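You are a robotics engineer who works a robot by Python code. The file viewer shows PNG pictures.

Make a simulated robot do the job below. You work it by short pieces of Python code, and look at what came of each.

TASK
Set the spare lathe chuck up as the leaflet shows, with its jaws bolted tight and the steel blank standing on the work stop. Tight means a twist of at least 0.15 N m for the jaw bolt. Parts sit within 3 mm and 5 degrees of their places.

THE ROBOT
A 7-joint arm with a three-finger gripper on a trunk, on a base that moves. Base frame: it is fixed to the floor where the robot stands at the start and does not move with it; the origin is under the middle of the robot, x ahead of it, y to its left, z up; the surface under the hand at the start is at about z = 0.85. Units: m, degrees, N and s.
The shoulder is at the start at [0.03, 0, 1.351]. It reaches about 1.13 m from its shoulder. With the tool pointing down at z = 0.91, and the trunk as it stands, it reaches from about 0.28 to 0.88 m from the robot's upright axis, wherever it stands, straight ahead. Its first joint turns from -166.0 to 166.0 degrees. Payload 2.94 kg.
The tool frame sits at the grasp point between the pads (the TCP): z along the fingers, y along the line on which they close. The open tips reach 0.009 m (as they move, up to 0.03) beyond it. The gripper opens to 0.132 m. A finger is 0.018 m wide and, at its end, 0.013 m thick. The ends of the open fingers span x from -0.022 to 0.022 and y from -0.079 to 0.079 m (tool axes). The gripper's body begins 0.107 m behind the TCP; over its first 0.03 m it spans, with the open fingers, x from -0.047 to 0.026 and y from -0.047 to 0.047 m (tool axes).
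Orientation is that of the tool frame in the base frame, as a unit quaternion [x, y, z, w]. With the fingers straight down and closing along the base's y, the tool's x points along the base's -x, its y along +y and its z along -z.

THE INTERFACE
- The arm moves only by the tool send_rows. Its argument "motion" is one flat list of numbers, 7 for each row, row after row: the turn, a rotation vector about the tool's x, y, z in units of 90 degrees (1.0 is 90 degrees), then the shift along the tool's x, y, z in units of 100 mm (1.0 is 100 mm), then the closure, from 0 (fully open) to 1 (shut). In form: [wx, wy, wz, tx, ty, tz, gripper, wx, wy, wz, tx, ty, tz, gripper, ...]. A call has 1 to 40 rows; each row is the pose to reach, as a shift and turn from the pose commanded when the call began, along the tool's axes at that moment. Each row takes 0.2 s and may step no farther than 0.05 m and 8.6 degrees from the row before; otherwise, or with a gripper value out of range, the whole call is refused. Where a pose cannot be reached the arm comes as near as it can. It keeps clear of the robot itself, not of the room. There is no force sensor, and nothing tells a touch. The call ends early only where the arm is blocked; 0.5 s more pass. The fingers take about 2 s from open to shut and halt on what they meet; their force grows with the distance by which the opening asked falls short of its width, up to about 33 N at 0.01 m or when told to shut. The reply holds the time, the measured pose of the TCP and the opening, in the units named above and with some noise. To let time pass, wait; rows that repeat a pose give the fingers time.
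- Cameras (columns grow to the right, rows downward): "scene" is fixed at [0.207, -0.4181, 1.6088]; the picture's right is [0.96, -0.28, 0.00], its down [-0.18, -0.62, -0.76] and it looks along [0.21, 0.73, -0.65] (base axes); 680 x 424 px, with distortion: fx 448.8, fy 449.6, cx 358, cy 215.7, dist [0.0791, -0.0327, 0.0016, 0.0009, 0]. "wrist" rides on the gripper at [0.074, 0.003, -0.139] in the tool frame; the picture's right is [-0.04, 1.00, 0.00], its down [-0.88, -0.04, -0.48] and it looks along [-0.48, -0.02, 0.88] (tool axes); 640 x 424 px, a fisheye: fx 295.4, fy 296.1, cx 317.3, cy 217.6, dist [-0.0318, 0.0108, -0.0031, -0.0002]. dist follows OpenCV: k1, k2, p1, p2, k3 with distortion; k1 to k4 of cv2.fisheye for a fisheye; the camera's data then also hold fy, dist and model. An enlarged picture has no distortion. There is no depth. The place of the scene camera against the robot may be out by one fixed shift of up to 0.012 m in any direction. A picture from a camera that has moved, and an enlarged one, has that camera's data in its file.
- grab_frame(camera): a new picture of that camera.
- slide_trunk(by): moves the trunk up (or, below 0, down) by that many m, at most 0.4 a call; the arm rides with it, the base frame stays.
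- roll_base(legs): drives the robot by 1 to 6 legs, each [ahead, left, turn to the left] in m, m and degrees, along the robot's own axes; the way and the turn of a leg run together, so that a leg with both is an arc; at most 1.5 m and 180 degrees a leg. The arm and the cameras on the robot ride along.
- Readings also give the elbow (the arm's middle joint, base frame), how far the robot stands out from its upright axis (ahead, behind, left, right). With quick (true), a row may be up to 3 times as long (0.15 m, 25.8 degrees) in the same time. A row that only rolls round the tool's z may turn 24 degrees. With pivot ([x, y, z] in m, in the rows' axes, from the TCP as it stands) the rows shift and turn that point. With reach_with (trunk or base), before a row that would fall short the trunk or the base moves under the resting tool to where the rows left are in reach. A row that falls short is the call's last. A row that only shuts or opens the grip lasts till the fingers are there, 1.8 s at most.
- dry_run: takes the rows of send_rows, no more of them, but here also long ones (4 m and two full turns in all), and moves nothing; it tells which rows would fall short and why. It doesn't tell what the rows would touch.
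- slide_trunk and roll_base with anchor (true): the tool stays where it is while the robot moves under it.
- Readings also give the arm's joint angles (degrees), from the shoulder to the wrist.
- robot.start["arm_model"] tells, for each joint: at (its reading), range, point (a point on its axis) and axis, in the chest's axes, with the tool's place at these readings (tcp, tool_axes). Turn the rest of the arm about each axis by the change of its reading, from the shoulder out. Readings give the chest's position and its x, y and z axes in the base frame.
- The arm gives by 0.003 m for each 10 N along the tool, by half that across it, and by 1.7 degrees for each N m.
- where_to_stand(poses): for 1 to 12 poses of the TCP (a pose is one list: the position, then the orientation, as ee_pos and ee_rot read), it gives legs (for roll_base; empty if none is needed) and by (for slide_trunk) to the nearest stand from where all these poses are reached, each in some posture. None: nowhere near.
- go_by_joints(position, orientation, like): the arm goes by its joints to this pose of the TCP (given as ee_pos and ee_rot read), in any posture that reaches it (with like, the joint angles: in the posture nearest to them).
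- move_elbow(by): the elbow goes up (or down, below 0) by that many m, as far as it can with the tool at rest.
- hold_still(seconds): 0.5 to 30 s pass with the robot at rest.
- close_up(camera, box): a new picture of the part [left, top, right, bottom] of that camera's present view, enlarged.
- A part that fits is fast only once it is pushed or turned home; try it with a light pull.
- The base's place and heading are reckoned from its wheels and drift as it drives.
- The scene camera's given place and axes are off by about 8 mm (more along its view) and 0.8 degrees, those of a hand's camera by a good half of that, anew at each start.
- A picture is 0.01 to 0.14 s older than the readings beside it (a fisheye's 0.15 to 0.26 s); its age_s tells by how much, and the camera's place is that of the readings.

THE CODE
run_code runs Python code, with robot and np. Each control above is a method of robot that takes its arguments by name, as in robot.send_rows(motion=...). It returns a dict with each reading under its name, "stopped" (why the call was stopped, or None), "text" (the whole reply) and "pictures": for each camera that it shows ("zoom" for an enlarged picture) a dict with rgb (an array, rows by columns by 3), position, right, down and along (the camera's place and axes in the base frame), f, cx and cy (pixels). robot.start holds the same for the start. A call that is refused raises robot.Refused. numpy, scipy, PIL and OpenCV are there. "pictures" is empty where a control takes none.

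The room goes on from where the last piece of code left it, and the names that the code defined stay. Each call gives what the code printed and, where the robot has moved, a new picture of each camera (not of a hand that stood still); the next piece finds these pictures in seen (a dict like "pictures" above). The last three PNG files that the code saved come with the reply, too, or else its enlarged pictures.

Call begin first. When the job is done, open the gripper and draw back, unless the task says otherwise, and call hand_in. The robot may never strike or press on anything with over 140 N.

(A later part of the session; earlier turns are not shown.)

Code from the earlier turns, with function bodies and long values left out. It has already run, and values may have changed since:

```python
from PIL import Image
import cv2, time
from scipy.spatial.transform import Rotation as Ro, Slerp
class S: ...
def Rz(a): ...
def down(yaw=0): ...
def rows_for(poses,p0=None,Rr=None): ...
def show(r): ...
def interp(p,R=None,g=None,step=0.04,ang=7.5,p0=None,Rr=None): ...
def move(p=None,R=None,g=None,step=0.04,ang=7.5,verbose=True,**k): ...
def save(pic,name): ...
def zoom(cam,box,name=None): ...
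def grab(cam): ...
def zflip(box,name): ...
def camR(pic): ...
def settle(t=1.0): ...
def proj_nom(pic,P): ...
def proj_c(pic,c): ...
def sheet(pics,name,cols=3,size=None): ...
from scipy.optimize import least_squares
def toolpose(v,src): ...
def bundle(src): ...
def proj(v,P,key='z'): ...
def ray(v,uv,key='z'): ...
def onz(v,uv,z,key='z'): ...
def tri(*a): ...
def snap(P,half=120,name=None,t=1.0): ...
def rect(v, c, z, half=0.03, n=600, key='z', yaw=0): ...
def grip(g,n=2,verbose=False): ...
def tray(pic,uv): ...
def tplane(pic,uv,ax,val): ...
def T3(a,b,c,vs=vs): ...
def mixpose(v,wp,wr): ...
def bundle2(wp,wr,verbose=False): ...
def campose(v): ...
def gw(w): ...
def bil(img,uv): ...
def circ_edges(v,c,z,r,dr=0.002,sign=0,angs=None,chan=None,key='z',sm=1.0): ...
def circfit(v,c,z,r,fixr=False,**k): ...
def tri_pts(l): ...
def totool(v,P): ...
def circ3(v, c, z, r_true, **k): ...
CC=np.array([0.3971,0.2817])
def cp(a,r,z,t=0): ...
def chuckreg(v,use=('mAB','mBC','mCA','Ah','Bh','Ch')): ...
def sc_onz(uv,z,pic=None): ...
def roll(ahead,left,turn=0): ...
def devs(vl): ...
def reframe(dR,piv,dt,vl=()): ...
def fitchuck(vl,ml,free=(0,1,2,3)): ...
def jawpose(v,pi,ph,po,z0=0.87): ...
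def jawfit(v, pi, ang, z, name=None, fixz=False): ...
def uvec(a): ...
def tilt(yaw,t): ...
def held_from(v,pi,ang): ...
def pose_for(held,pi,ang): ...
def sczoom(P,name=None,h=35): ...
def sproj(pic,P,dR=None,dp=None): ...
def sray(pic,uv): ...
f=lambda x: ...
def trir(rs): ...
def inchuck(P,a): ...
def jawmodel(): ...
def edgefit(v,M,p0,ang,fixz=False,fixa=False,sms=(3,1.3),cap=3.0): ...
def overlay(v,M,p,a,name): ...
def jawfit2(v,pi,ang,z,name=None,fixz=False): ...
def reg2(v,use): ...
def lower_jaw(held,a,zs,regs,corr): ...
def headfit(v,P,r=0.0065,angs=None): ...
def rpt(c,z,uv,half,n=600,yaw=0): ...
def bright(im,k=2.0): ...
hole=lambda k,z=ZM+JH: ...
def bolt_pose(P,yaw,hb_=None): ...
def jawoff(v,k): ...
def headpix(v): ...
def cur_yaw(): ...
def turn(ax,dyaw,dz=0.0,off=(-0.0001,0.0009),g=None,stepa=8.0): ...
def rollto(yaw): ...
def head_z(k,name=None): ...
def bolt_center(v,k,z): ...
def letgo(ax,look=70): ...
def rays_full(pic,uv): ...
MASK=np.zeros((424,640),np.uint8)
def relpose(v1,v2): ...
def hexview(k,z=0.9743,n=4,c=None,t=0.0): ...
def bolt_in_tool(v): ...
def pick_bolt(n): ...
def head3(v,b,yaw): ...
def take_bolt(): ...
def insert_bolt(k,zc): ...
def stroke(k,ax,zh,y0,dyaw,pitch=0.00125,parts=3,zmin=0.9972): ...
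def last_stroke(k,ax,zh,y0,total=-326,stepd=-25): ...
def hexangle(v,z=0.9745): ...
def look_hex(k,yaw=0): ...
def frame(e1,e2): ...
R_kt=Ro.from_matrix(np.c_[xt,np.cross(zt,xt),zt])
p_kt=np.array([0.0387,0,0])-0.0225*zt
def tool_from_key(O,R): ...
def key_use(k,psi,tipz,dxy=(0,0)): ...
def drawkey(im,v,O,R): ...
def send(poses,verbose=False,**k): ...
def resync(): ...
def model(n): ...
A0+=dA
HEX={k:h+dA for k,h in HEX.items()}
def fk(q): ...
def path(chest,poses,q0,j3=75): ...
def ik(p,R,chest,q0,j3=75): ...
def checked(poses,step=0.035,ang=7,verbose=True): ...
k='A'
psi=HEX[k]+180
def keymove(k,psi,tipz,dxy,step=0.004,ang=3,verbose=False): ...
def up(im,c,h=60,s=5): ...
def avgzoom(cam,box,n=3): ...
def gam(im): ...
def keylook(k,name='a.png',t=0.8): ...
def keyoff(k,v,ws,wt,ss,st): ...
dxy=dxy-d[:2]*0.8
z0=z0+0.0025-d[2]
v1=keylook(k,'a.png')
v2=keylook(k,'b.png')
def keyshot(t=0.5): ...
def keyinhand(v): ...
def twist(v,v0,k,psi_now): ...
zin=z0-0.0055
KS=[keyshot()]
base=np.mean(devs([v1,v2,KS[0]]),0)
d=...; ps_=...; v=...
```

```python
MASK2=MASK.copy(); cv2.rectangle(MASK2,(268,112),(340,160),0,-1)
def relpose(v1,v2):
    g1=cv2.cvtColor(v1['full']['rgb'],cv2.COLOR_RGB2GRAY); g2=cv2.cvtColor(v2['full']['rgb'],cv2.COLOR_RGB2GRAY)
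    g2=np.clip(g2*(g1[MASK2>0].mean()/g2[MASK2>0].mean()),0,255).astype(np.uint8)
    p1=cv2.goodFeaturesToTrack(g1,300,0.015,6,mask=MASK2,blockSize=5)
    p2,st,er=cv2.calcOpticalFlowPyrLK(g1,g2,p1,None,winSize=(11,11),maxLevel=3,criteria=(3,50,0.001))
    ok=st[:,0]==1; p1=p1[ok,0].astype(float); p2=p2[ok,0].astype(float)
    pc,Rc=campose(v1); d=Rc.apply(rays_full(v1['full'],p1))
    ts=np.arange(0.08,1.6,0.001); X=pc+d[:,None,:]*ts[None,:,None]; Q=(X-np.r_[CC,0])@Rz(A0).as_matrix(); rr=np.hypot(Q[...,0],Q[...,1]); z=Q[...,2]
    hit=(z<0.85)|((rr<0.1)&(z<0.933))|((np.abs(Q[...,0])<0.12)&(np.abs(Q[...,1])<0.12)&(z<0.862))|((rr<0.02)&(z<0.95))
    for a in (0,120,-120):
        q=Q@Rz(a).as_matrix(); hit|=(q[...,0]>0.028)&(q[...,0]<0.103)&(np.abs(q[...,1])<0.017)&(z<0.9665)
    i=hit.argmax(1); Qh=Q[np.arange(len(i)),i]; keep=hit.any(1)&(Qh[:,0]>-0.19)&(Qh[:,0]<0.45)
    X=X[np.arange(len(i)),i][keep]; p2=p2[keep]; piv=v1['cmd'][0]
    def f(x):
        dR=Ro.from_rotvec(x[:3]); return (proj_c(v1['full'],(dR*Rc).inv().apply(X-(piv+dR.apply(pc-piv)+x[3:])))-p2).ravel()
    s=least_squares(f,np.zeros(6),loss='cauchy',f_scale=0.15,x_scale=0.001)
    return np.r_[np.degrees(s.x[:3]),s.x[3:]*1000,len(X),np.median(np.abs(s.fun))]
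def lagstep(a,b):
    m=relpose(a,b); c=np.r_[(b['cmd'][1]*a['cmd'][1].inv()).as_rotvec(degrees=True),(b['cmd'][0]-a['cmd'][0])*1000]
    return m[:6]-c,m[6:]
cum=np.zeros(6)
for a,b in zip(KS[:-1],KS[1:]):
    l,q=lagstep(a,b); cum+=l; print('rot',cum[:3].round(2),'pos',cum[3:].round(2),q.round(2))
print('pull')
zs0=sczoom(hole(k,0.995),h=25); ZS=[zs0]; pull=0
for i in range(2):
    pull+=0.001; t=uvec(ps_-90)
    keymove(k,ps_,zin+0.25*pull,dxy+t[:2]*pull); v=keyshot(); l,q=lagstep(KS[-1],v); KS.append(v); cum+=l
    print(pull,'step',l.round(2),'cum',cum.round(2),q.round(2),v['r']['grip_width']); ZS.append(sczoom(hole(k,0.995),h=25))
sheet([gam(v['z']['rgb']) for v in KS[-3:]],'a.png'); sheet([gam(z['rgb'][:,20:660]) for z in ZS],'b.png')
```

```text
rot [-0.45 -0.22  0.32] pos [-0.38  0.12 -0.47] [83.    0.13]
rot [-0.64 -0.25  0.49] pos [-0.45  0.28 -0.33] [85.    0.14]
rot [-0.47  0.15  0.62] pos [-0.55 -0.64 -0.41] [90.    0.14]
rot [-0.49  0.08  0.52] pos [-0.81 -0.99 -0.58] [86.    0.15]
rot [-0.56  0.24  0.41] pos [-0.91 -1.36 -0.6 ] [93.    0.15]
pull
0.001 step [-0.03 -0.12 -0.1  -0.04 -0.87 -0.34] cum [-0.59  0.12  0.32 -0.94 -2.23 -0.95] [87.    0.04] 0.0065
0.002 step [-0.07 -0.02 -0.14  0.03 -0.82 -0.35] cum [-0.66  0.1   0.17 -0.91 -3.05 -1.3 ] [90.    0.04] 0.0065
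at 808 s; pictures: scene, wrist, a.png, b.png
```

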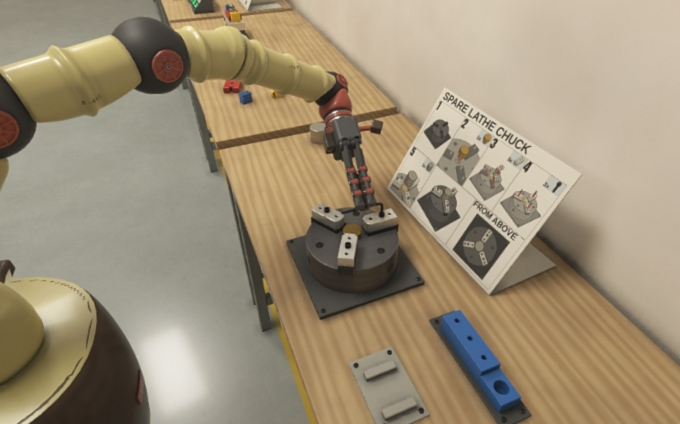

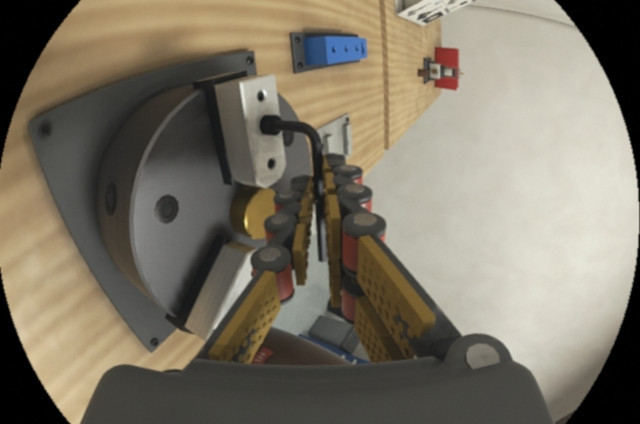

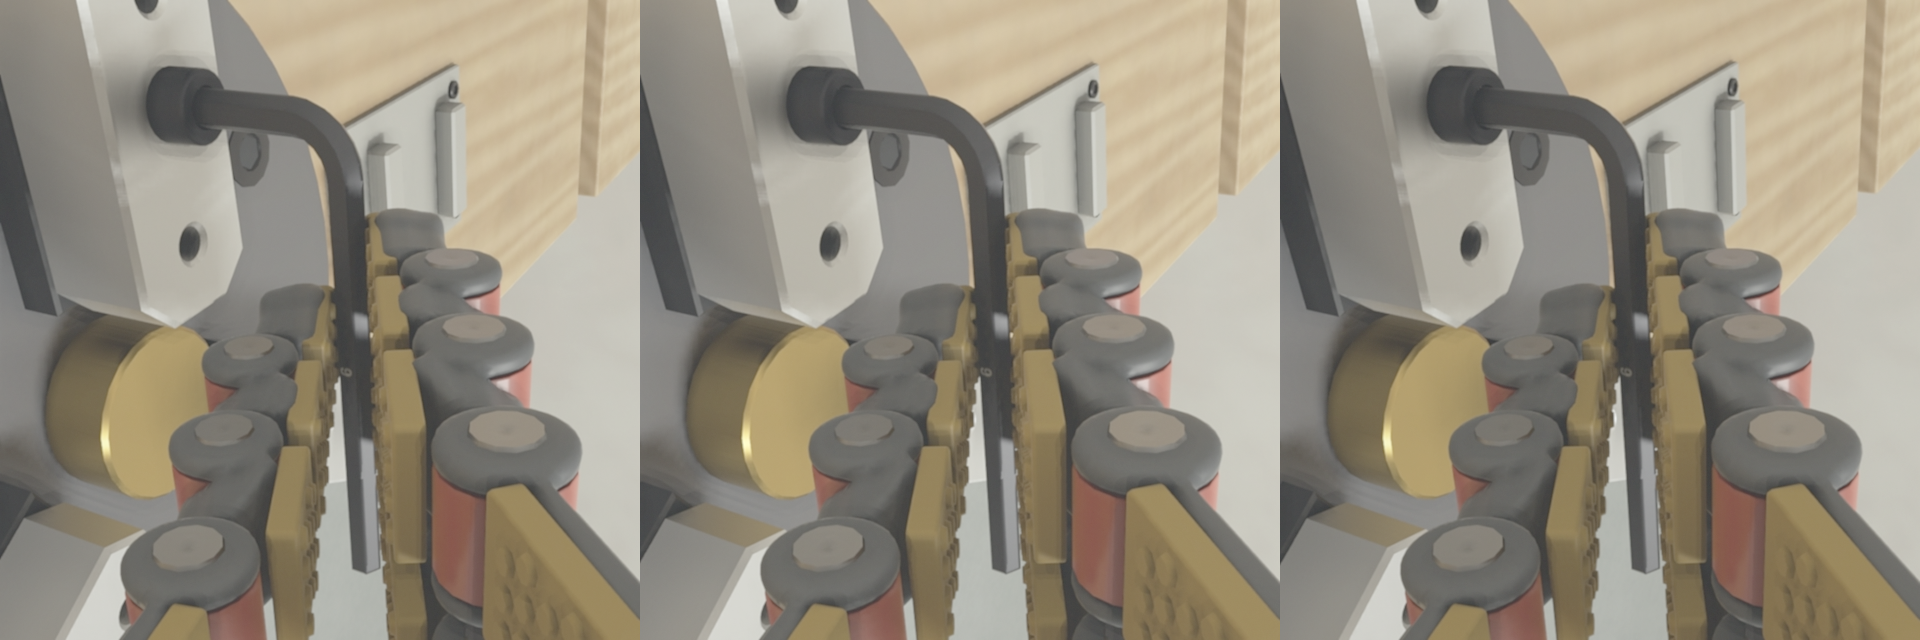

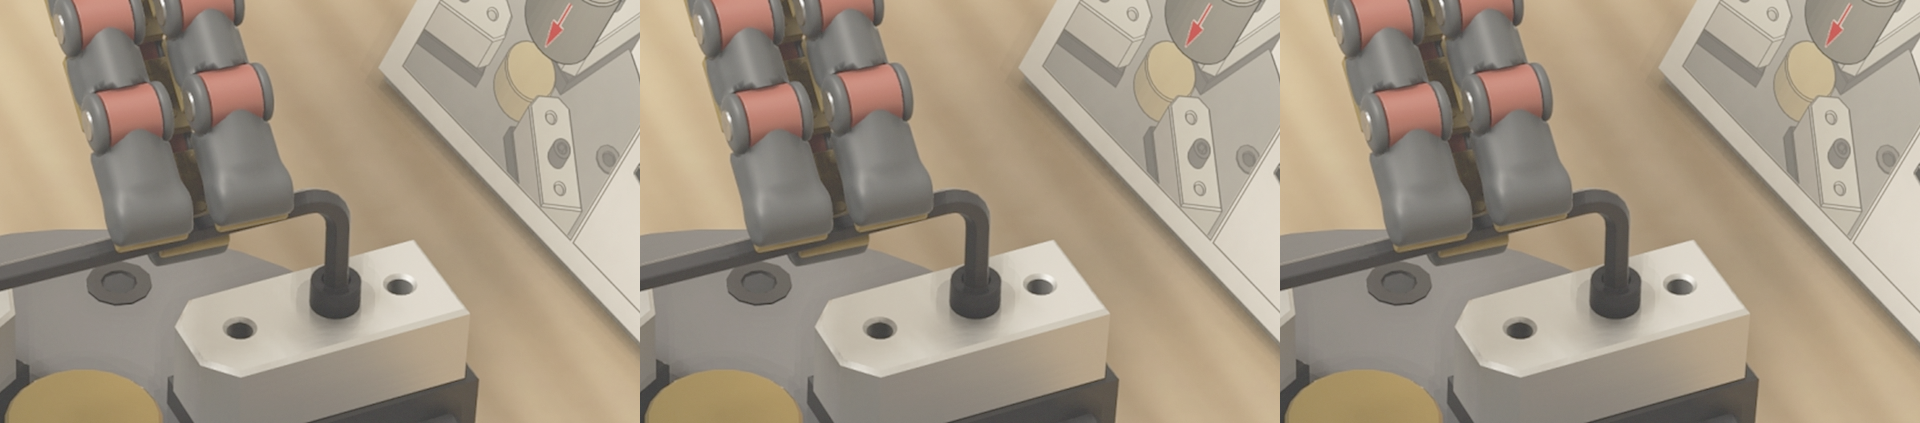

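```python
TRAJ=[(psi,0)]+[(psi-3*i,0) for i in range(1,6)]+[(ps_,0.001),(ps_,0.002)]
def kstep(k,ps_,pull,dz=0):
    t=uvec(ps_-90); keymove(k,ps_,zin+0.25*pull+dz,dxy+t[:2]*pull,ang=1.0); return keyshot()
def report(cum,ps_):
    t=uvec(ps_-90); return 'yawlag %.2f  taglag %.2f  dz %.2f'%(cum[2],-cum[3:]@t,cum[5])
for i in range(2):
    ps_-=3; v=kstep(k,ps_,pull); TRAJ.append((ps_,pull)); l,q=lagstep(KS[-1],v); KS.append(v); cum+=l
    print(round(ps_-psi),'step',l.round(2),report(cum,ps_),q.round(2),v['r']['grip_width'])
    if cum[2]>1.0: break
sheet([gam(v['z']['rgb']) for v in KS[-3:]],'a.png'); Image.fromarray(gam(sczoom(hole(k,0.995),h=25)['rgb'])).save('b.png')
```

```text
-18 step [-0.02  0.17  0.24 -0.18 -0.07  0.23] yawlag 0.41  taglag 3.13  dz -1.06 [80.    0.12] 0.0065
-21 step [-0.03 -0.13  0.13 -0.32  0.17 -0.  ] yawlag 0.54  taglag 3.03  dz -1.06 [73.    0.11] 0.0065
at 811 s; pictures: scene, wrist, a.png, b.png
```

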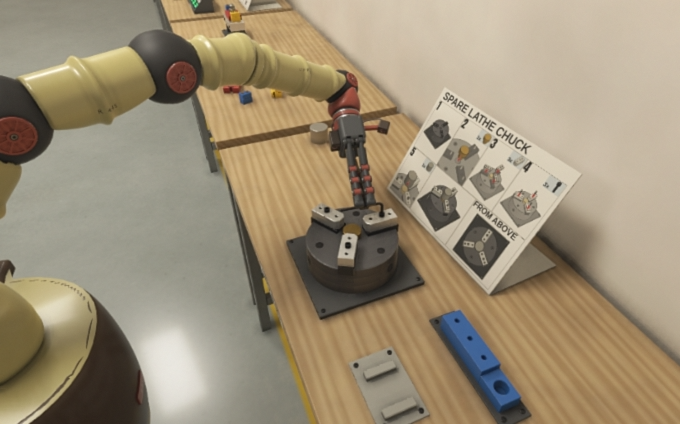

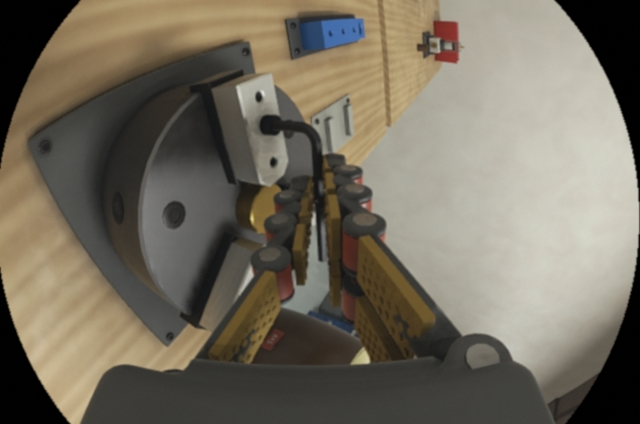

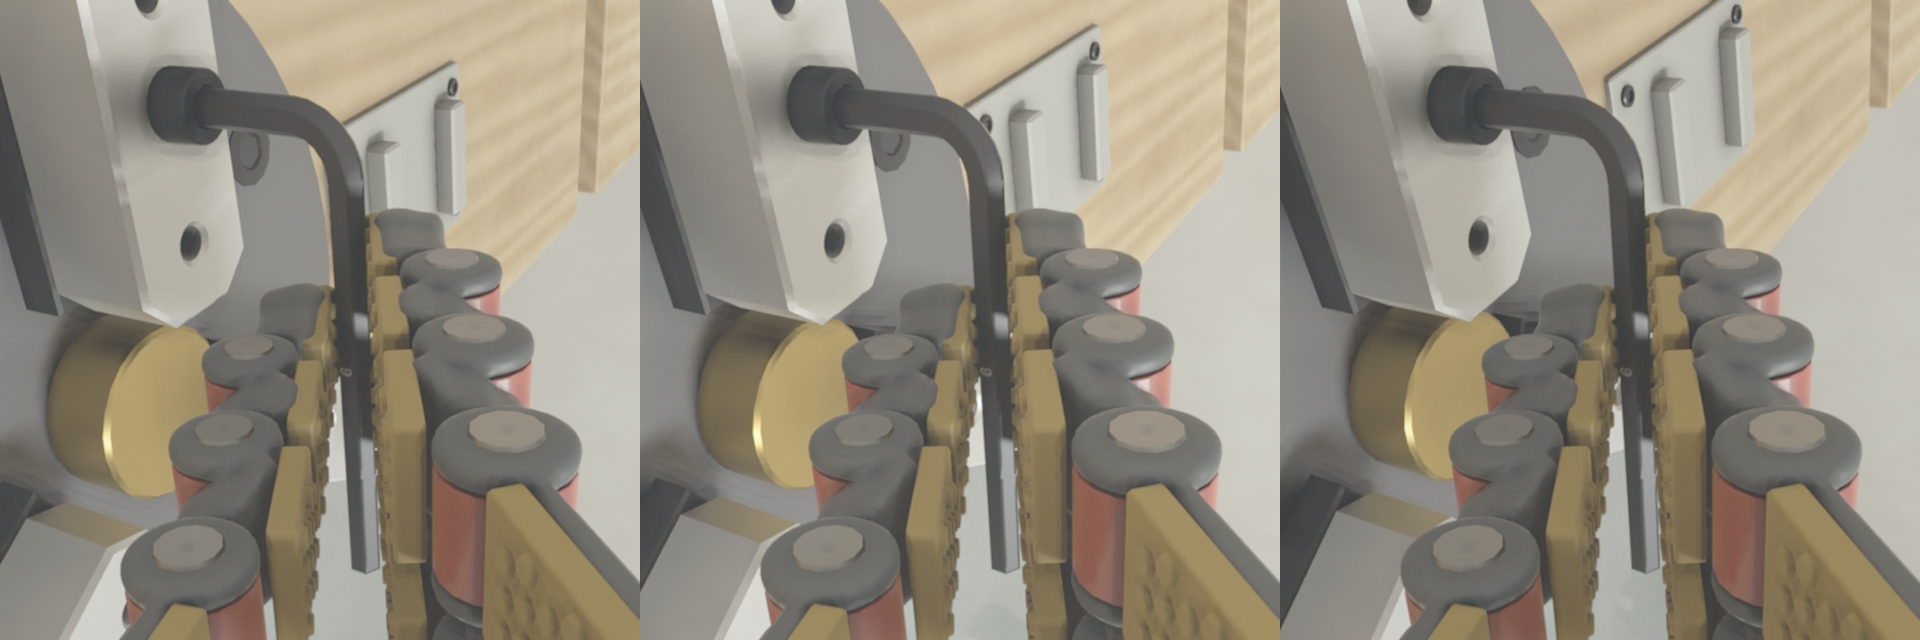

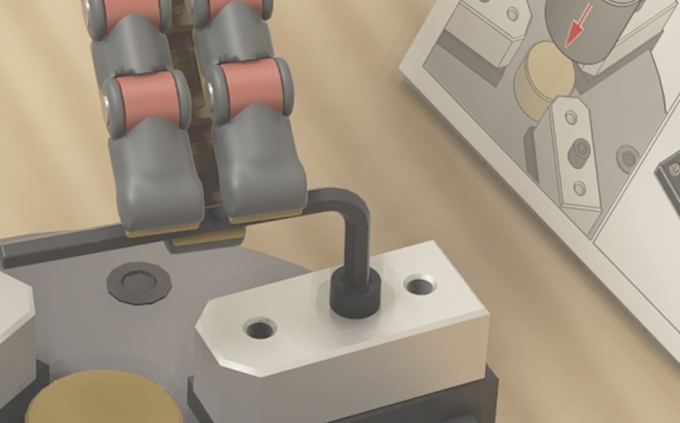

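```python
cumA=cum.copy(); LOAD=[]; c=np.zeros(6)
for a,b in zip(KS[:-1],KS[1:]): c=c+lagstep(a,b)[0]; LOAD.append(c)
ps_+=1.5; pull=-0.0012
v=kstep(k,ps_,pull); l,q=lagstep(KS[-1],v); cum=cumA+l; print('unloaded',l.round(2),report(cum,ps_)); vu=v
for dz in (0.003,0.007,0.012):
    v2=kstep(k,ps_,pull,dz); l,q=lagstep(v,v2); cum+=l; v=v2; print(dz,l.round(2),report(cum,ps_))
vo=v
sheet([gam(x['z']['rgb']) for x in (KS[0],vu,vo)],'a.png')
```

```text
unloaded [ 0.36 -0.   -0.39  0.15  3.6   0.68] yawlag 0.15  taglag -0.60  dz -0.38
0.003 [ 0.01 -0.26  0.08 -0.18 -0.32  0.15] yawlag 0.23  taglag -0.27  dz -0.23
0.007 [-0.13 -0.14 -0.07  0.48  0.04  0.06] yawlag 0.16  taglag -0.33  dz -0.17
0.012 [ 0.01 -0.01  0.    0.06  0.18 -0.1 ] yawlag 0.16  taglag -0.52  dz -0.27
at 816 s; pictures: scene, wrist, a.png
```

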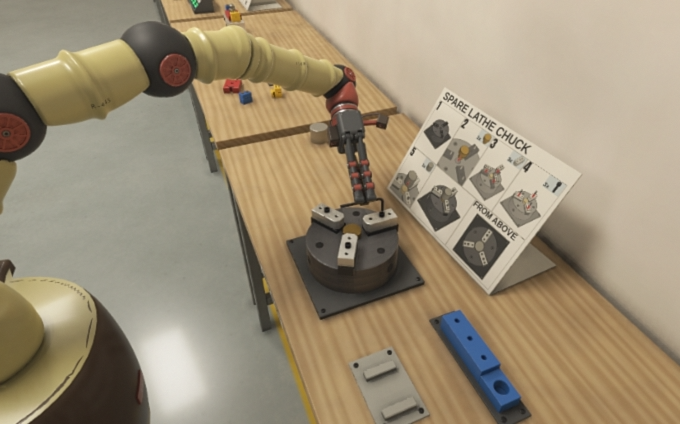

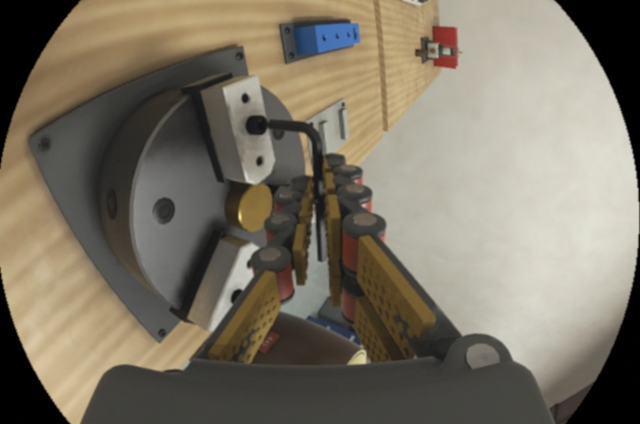

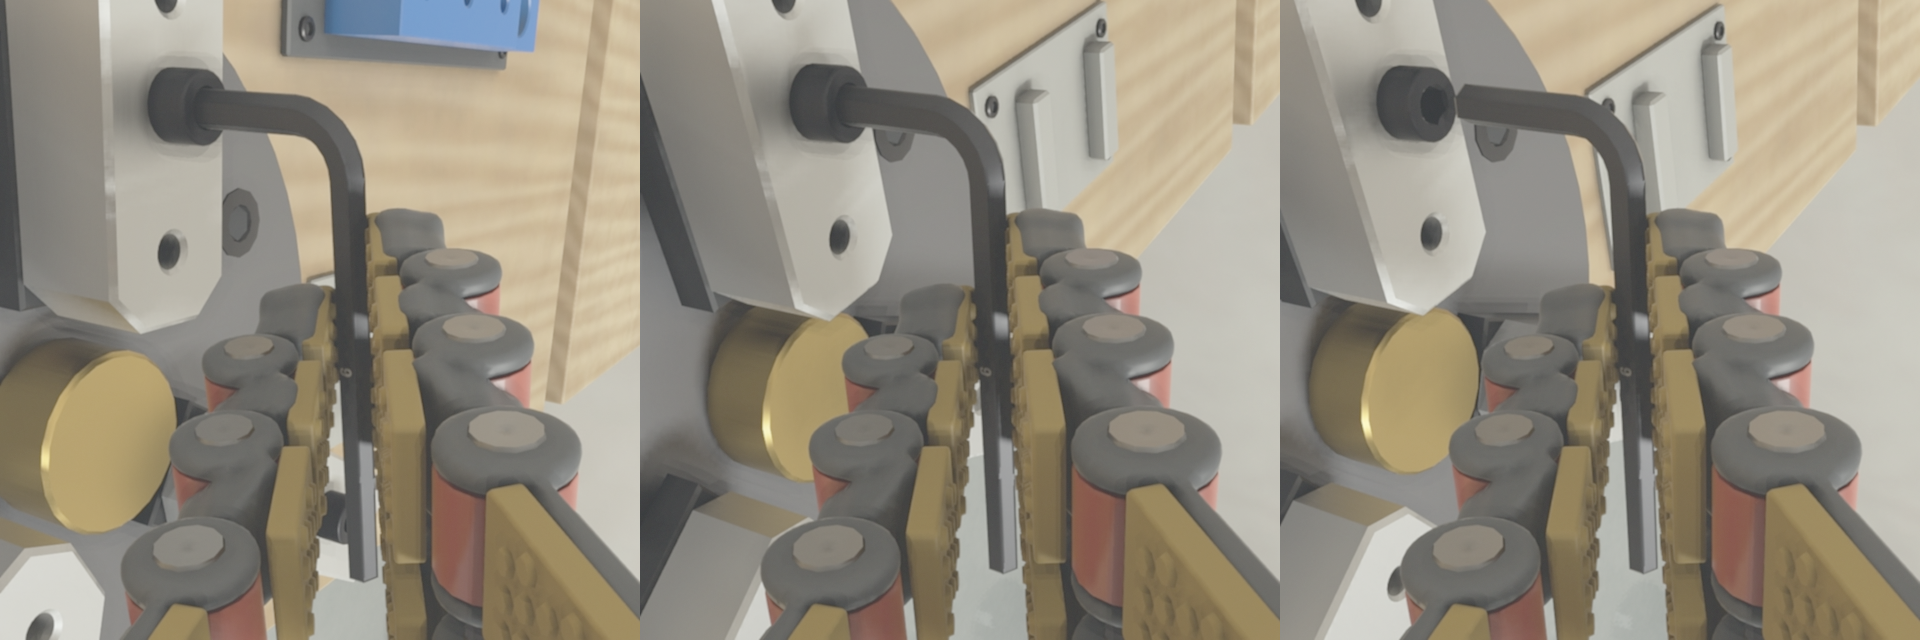

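```python
kstep(k,psi,0,0.016); RS=[kstep(k,psi,0,0.013)]; c=np.zeros(6)
for (p_,pl),L in zip(TRAJ[1:],LOAD):
    v=kstep(k,p_,pl,0.013); c=c+lagstep(RS[-1],v)[0]; RS.append(v); D=L-c; t=uvec(p_-90)
    Fw=v['cmd'][1].apply(v['cmd'][1].inv().apply(D[3:])*np.array([1/0.15,1/0.15,1/0.3]))
    print(round(p_-psi),pl,'free:',report(c,p_),'| loaded:',report(L,p_),'| couple %.2f force %.2f'%(D[2]/1.7,-(Fw@t)*0.0387))
# key slip in the pads
vt=dict(cmd=(np.zeros(3),Ro.identity()),z=vo['z'])
for s_ in (0,2,3,4): print(s_,proj(vt,np.array([0,0,0.0225])+Ro.from_euler('y',s_,degrees=True).apply([[-0.0535,0,-0.003],[0.0387,-0.0286,0.0165]])).round(1).tolist())
sheet([gam(x['z']['rgb'][40:200,130:290].repeat(3,0).repeat(3,1)) for x in (RS[0],RS[-1])]+[gam(x['z']['rgb'][480:640,280:440].repeat(3,0).repeat(3,1)) for x in (KS[0],RS[-1])],'a.png',cols=4)
```

```text
-3 0 free: yawlag -0.02  taglag 0.82  dz 0.08 | loaded: yawlag 0.32  taglag -0.21  dz -0.47 | couple 0.20 force -0.20
-6 0 free: yawlag -0.08  taglag 0.83  dz -0.06 | loaded: yawlag 0.49  taglag -0.36  dz -0.33 | couple 0.33 force -0.21
-9 0 free: yawlag -0.11  taglag 0.29  dz 0.09 | loaded: yawlag 0.62  taglag 0.56  dz -0.41 | couple 0.43 force 0.02
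-12 0 free: yawlag -0.04  taglag 0.14  dz -0.23 | loaded: yawlag 0.52  taglag 0.91  dz -0.58 | couple 0.33 force 0.11
-15 0 free: yawlag 0.18  taglag 0.72  dz -0.04 | loaded: yawlag 0.41  taglag 1.33  dz -0.60 | couple 0.14 force 0.07
-15 0.001 free: yawlag 0.19  taglag 0.18  dz -0.18 | loaded: yawlag 0.32  taglag 2.19  dz -0.95 | couple 0.07 force 0.28
-15 0.002 free: yawlag 0.20  taglag 0.59  dz -0.32 | loaded: yawlag 0.17  taglag 3.01  dz -1.30 | couple -0.01 force 0.34
-18 0.002 free: yawlag 0.10  taglag 0.28  dz -0.04 | loaded: yawlag 0.41  taglag 3.13  dz -1.06 | couple 0.19 force 0.40
-21 0.002 free: yawlag 0.27  taglag 0.21  dz -0.38 | loaded: yawlag 0.54  taglag 3.03  dz -1.06 | couple 0.16 force 0.42
0 [[360.6, 582.4], [185.8, 106.9]]
2 [[360.6, 577.1], [184.2, 105.1]]
3 [[360.6, 574.3], [183.5, 104.4]]
4 [[360.6, 571.6], [182.7, 103.7]]
at 834 s; pictures: scene, wrist, a.png
```

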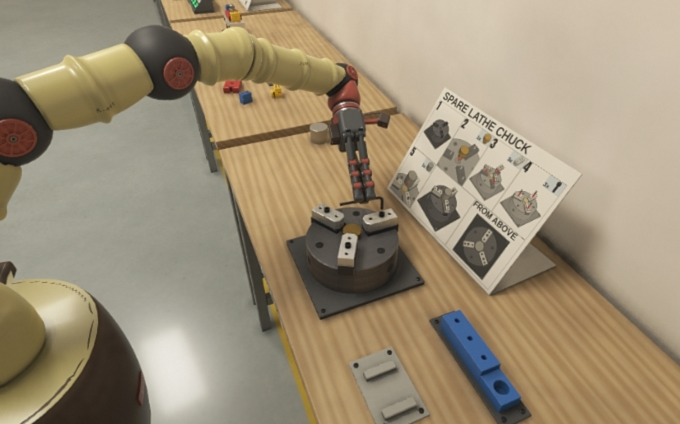

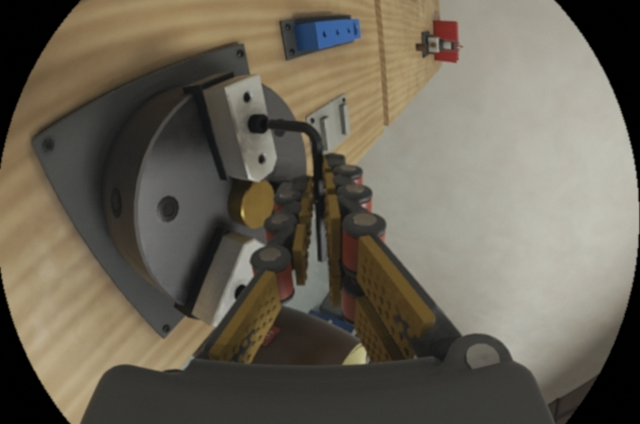

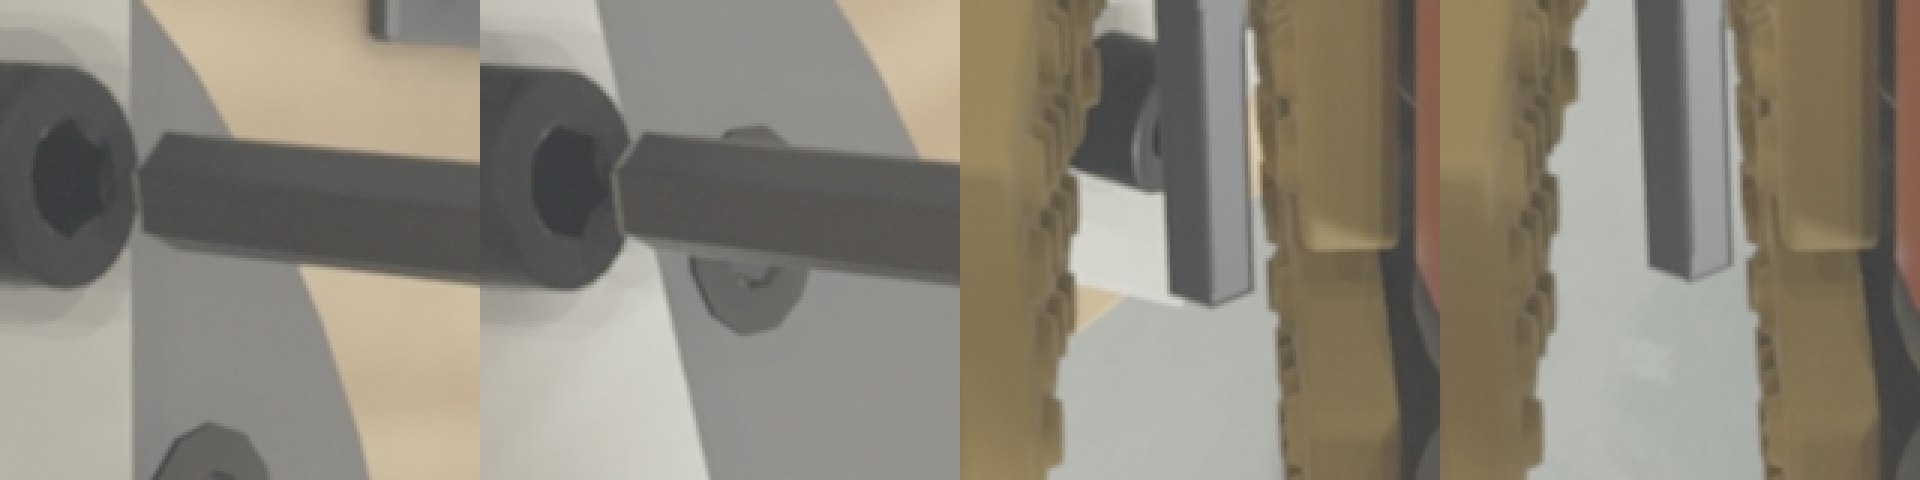

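```python
R_kt0,p_kt0=R_kt,p_kt.copy()
def setslip(s_):
    global R_kt,p_kt
    R_kt=R_kt0*Ro.from_euler('y',-s_,degrees=True); p_kt=np.array([0.0387,0,0])-R_kt.apply([0,0,0.0225])
move(S.p+[0,0,0.03],step=0.01,verbose=False)
setslip(3.1)
k='B'; psi=HEX[k]+180; dxy=np.array([-0.0015,0.0005])
checked([tool_from_key(*key_use(k,psi,1.02,dxy)),tool_from_key(*key_use(k,psi,0.995,dxy))],step=0.02,ang=5)
keymove(k,psi,0.9825,dxy,step=0.005); v=keylook(k); print(devs([v]).round(2))
```

```text
t 837.7 pos [0.3172, 0.3246, 1.0662] rot [0.814, 0.297, 0.153, 0.475] w 0.0068 stop None J [-40.9, 2.3, 49.0, 83.4, -66.0, 71.1, -140.4]
t 838.6 pos [0.3155, 0.3247, 1.0409] rot [0.815, 0.296, 0.153, 0.475] w 0.0068 stop None J [-40.9, 3.9, 50.1, 83.3, -66.8, 70.1, -137.9]
[[ 3.75 -1.58  2.76 -0.03  0.35 -0.46]]
at 840 s; pictures: scene, wrist, a.png
```

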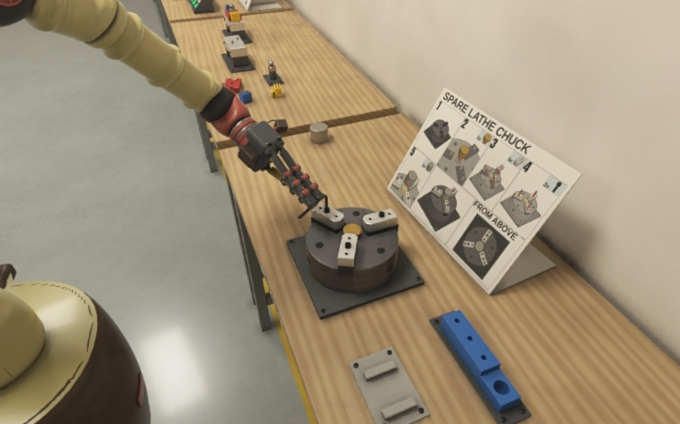

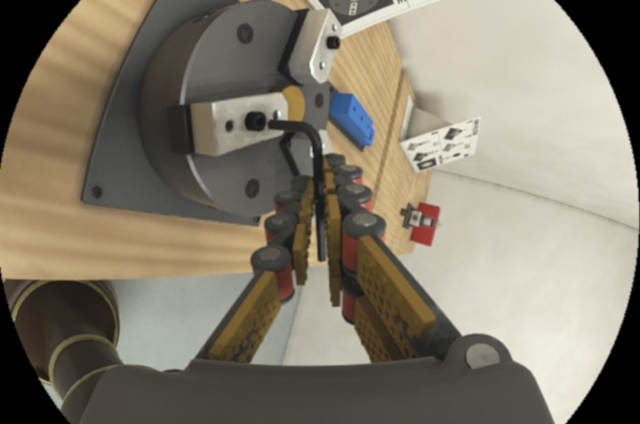

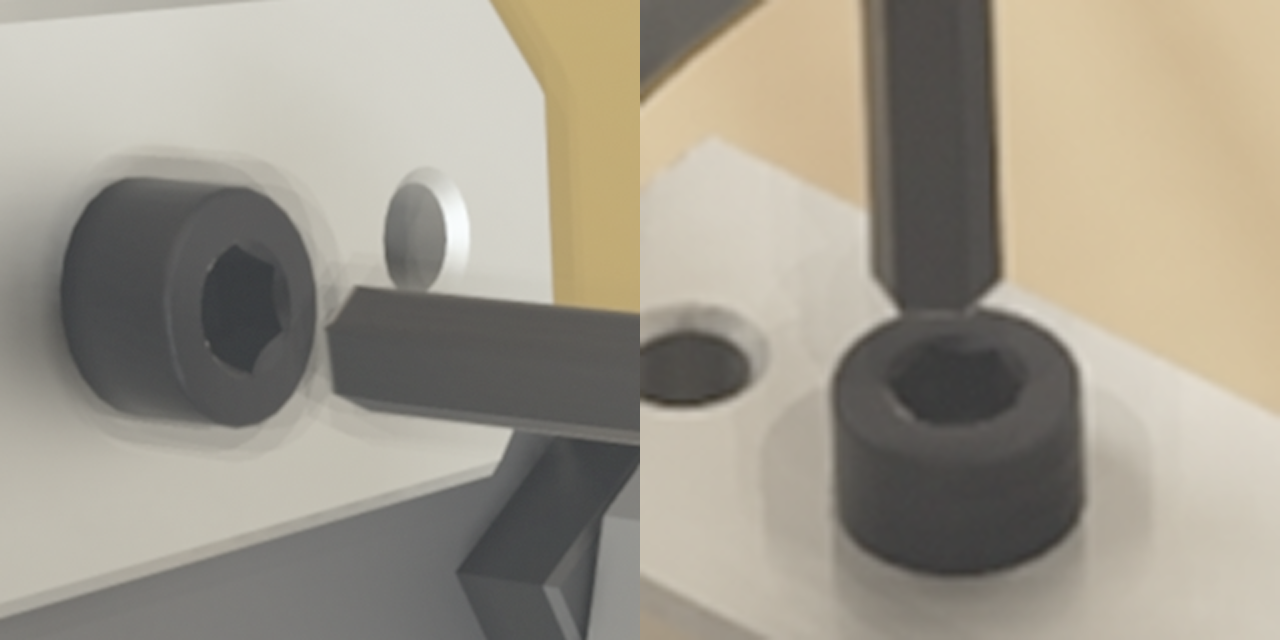

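```python
d=keyoff(k,v,(246,307),(365.5,348.5),(957,379),(937,274))
dxy=dxy-d[:2]; z0=0.9825-d[2]; print(z0,dxy)
keymove(k,psi,z0+0.0028,dxy,step=0.002); v=keylook(k); print(devs([v]).round(2),v['r']['grip_width'],RS[-1]['r']['grip_width'],vo['r']['grip_width'])
vq=keyshot(); sheet([gam(x['z']['rgb']) for x in (RS[-1],vq)],'b.png',cols=2)
```

```text
tip - socket mm [-1.02 -1.2   8.23] res [ 0. -0. -0.  0.]
0.9742694305492742 [-0.0005  0.0017]
[[ 3.62 -1.65  2.96 -0.05  0.32 -0.42]] 0.0068 0.0068 0.0068
at 843 s; pictures: scene, wrist, a.png, b.png
```

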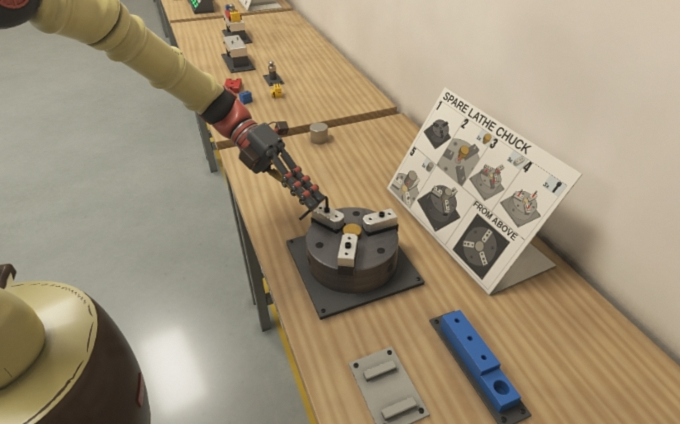

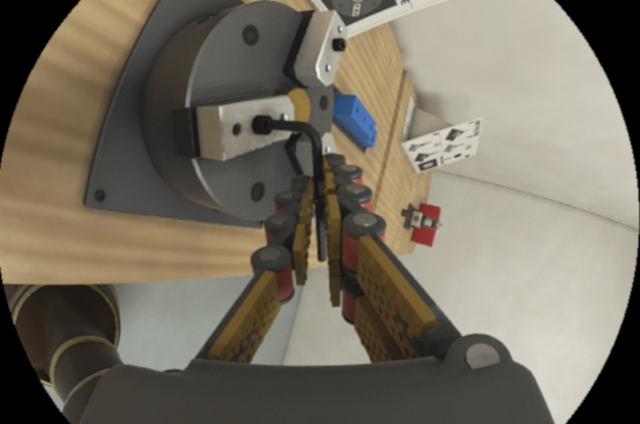

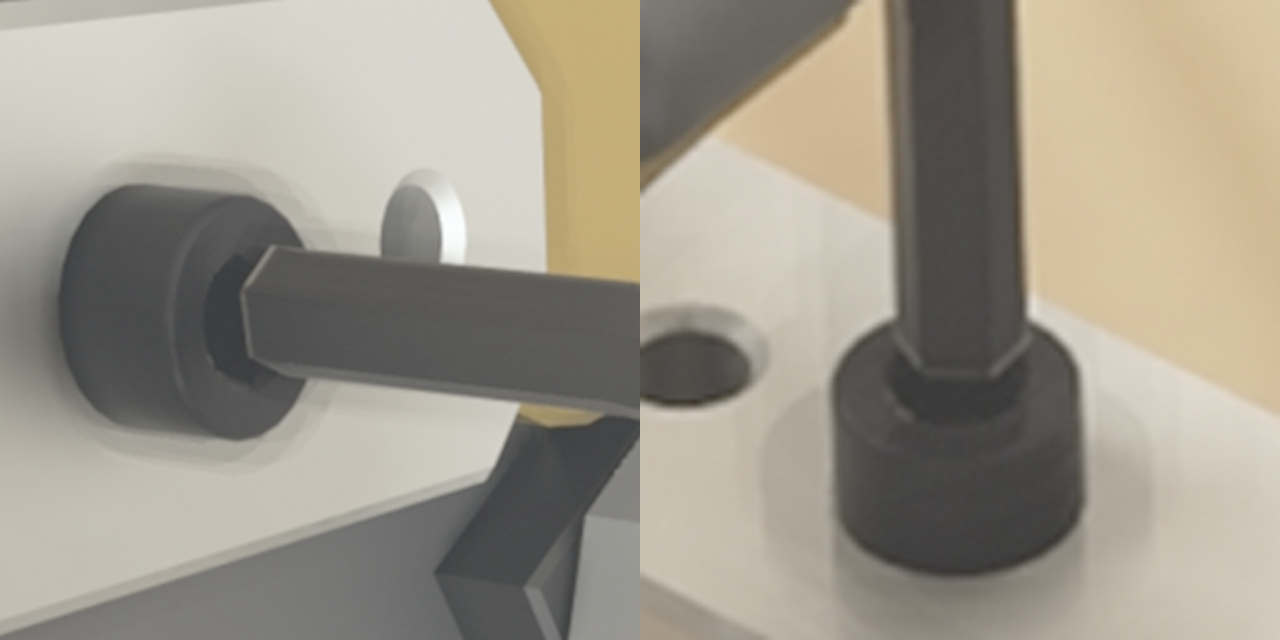

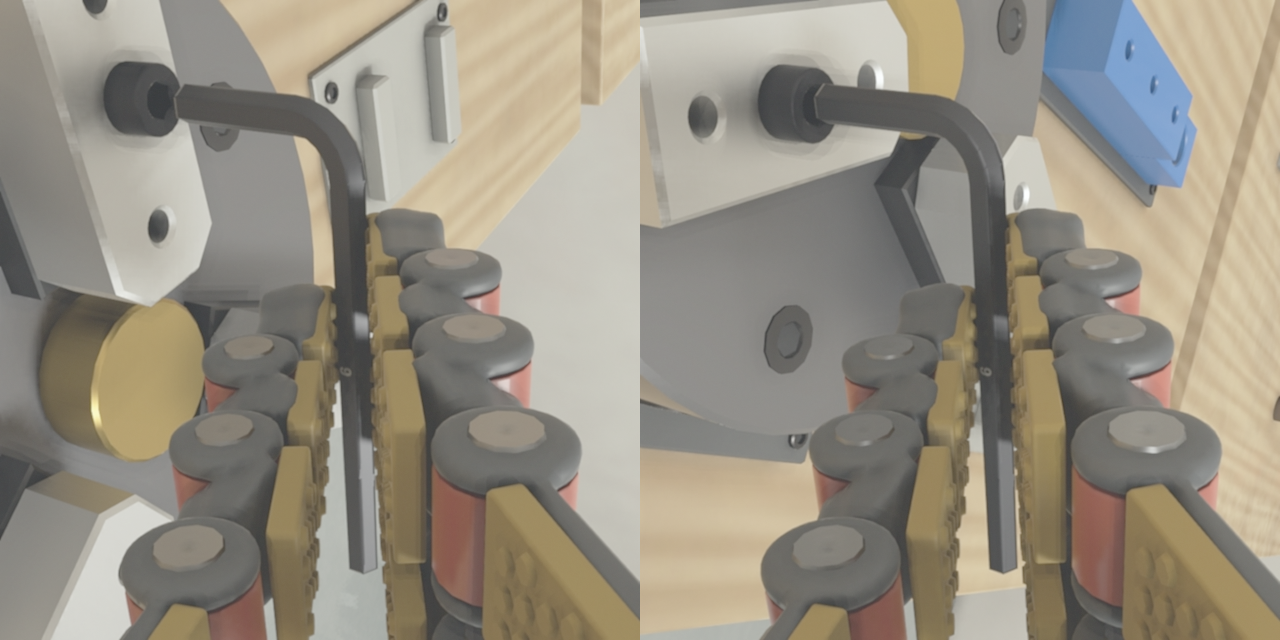

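```python
d=keyoff(k,v,(246,318),(282.5,311.5),(957,379),(961.5,341))
dxy=dxy-d[:2]*0.8; z0=z0+0.0028-d[2]; print(z0,dxy)
def key_in(k):
    global zin
    keymove(k,psi,z0+0.0015,dxy,step=0.001); a=keyshot()
    keymove(k,psi,z0-0.002,dxy,step=0.001); b=keyshot(); l,q=lagstep(a,b); print(l.round(2))
    if l[5]>1.0: keylook(k); print('blocked'); return False
    zin=z0-0.0053; keymove(k,psi,zin,dxy,step=0.001); c=keyshot(); l,q=lagstep(b,c); print(l.round(2)); keylook(k,t=0); return l[5]<1.2
ok=key_in(k)
```

```text
tip - socket mm [0.48 0.15 2.41] res [-0.5  0.7  0.8 -0.5]
0.9746584333319983 [-0.0009  0.0016]
[-0.03 -0.23  0.38 -0.25 -0.37  0.37]
[-0.07 -0.01 -0.08 -0.01  0.08 -0.07]
at 847 s; pictures: scene, wrist, a.png
```

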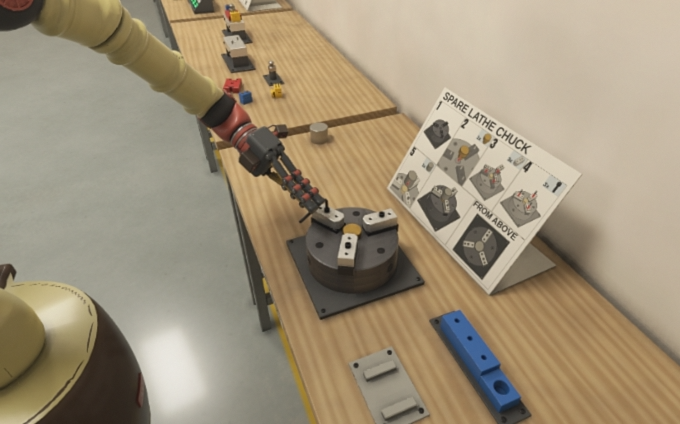

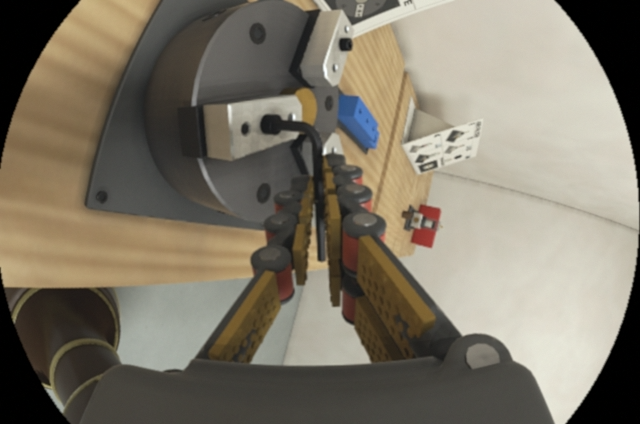

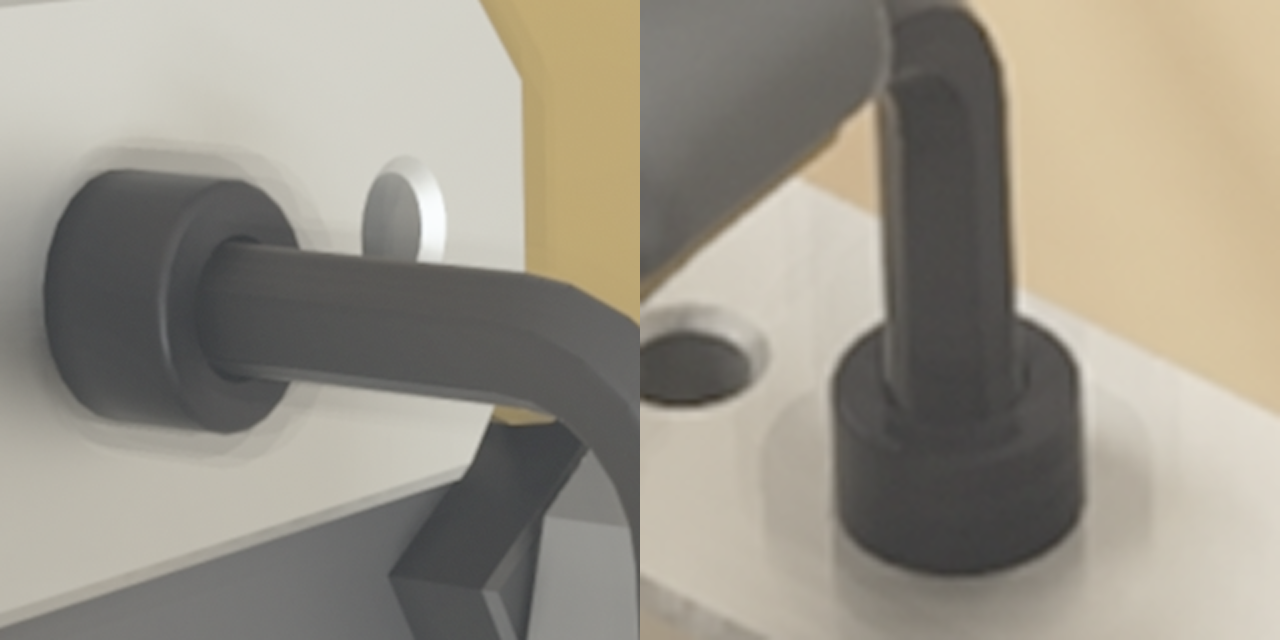

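```python
def torque(cum,ps_,R):
    Fw=R.apply(R.inv().apply(cum[3:])*np.array([1/0.15,1/0.15,1/0.3])); return cum[2]/1.7,-(Fw@uvec(ps_-90))*0.0387
def tighten(k,maxn=10):
    KS=[keyshot()]; cum=np.zeros(6); ps_=psi; pull=0
    for i in range(maxn):
        ps_-=3
        if i>=1: pull=min(pull+0.0006,0.003)
        v=kstep(k,ps_,pull); l,q=lagstep(KS[-1],v); KS.append(v); cum+=l; m,f=torque(cum,ps_,S.R)
        print(round(ps_-psi),'pull %.1f'%(pull*1000),report(cum,ps_),'couple %.2f force %.2f sum %.2f'%(m,f,m+f),v['r']['grip_width'],q.round(2))
        if (m+f>0.55 and i>=4) or m+f>0.75 or v['r']['grip_width']>0.0076: break
    sheet([gam(x['z']['rgb']) for x in (KS[0],KS[len(KS)//2],KS[-1])],'a.png')
    return KS,cum,ps_,pull
KS,cum,ps_,pull=tighten(k)
```

```text
-3 pull 0.0 yawlag -0.02  taglag 0.04  dz -0.13 couple -0.01 force -0.00 sum -0.01 0.0068 [65.    0.24]
-6 pull 0.6 yawlag 0.03  taglag 0.31  dz -0.13 couple 0.02 force 0.04 sum 0.06 0.0068 [67.    0.21]
-9 pull 1.2 yawlag 0.43  taglag 1.80  dz -0.34 couple 0.25 force 0.27 sum 0.52 0.0068 [67.    0.14]
-12 pull 1.8 yawlag 0.53  taglag 2.50  dz -0.78 couple 0.31 force 0.36 sum 0.67 0.0068 [70.    0.21]
-15 pull 2.4 yawlag 0.21  taglag 2.78  dz -0.84 couple 0.13 force 0.40 sum 0.52 0.0068 [70.    0.19]
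-18 pull 3.0 yawlag 0.21  taglag 3.37  dz -1.13 couple 0.12 force 0.48 sum 0.60 0.0068 [70.    0.16]
at 857 s; pictures: scene, wrist, a.png
```

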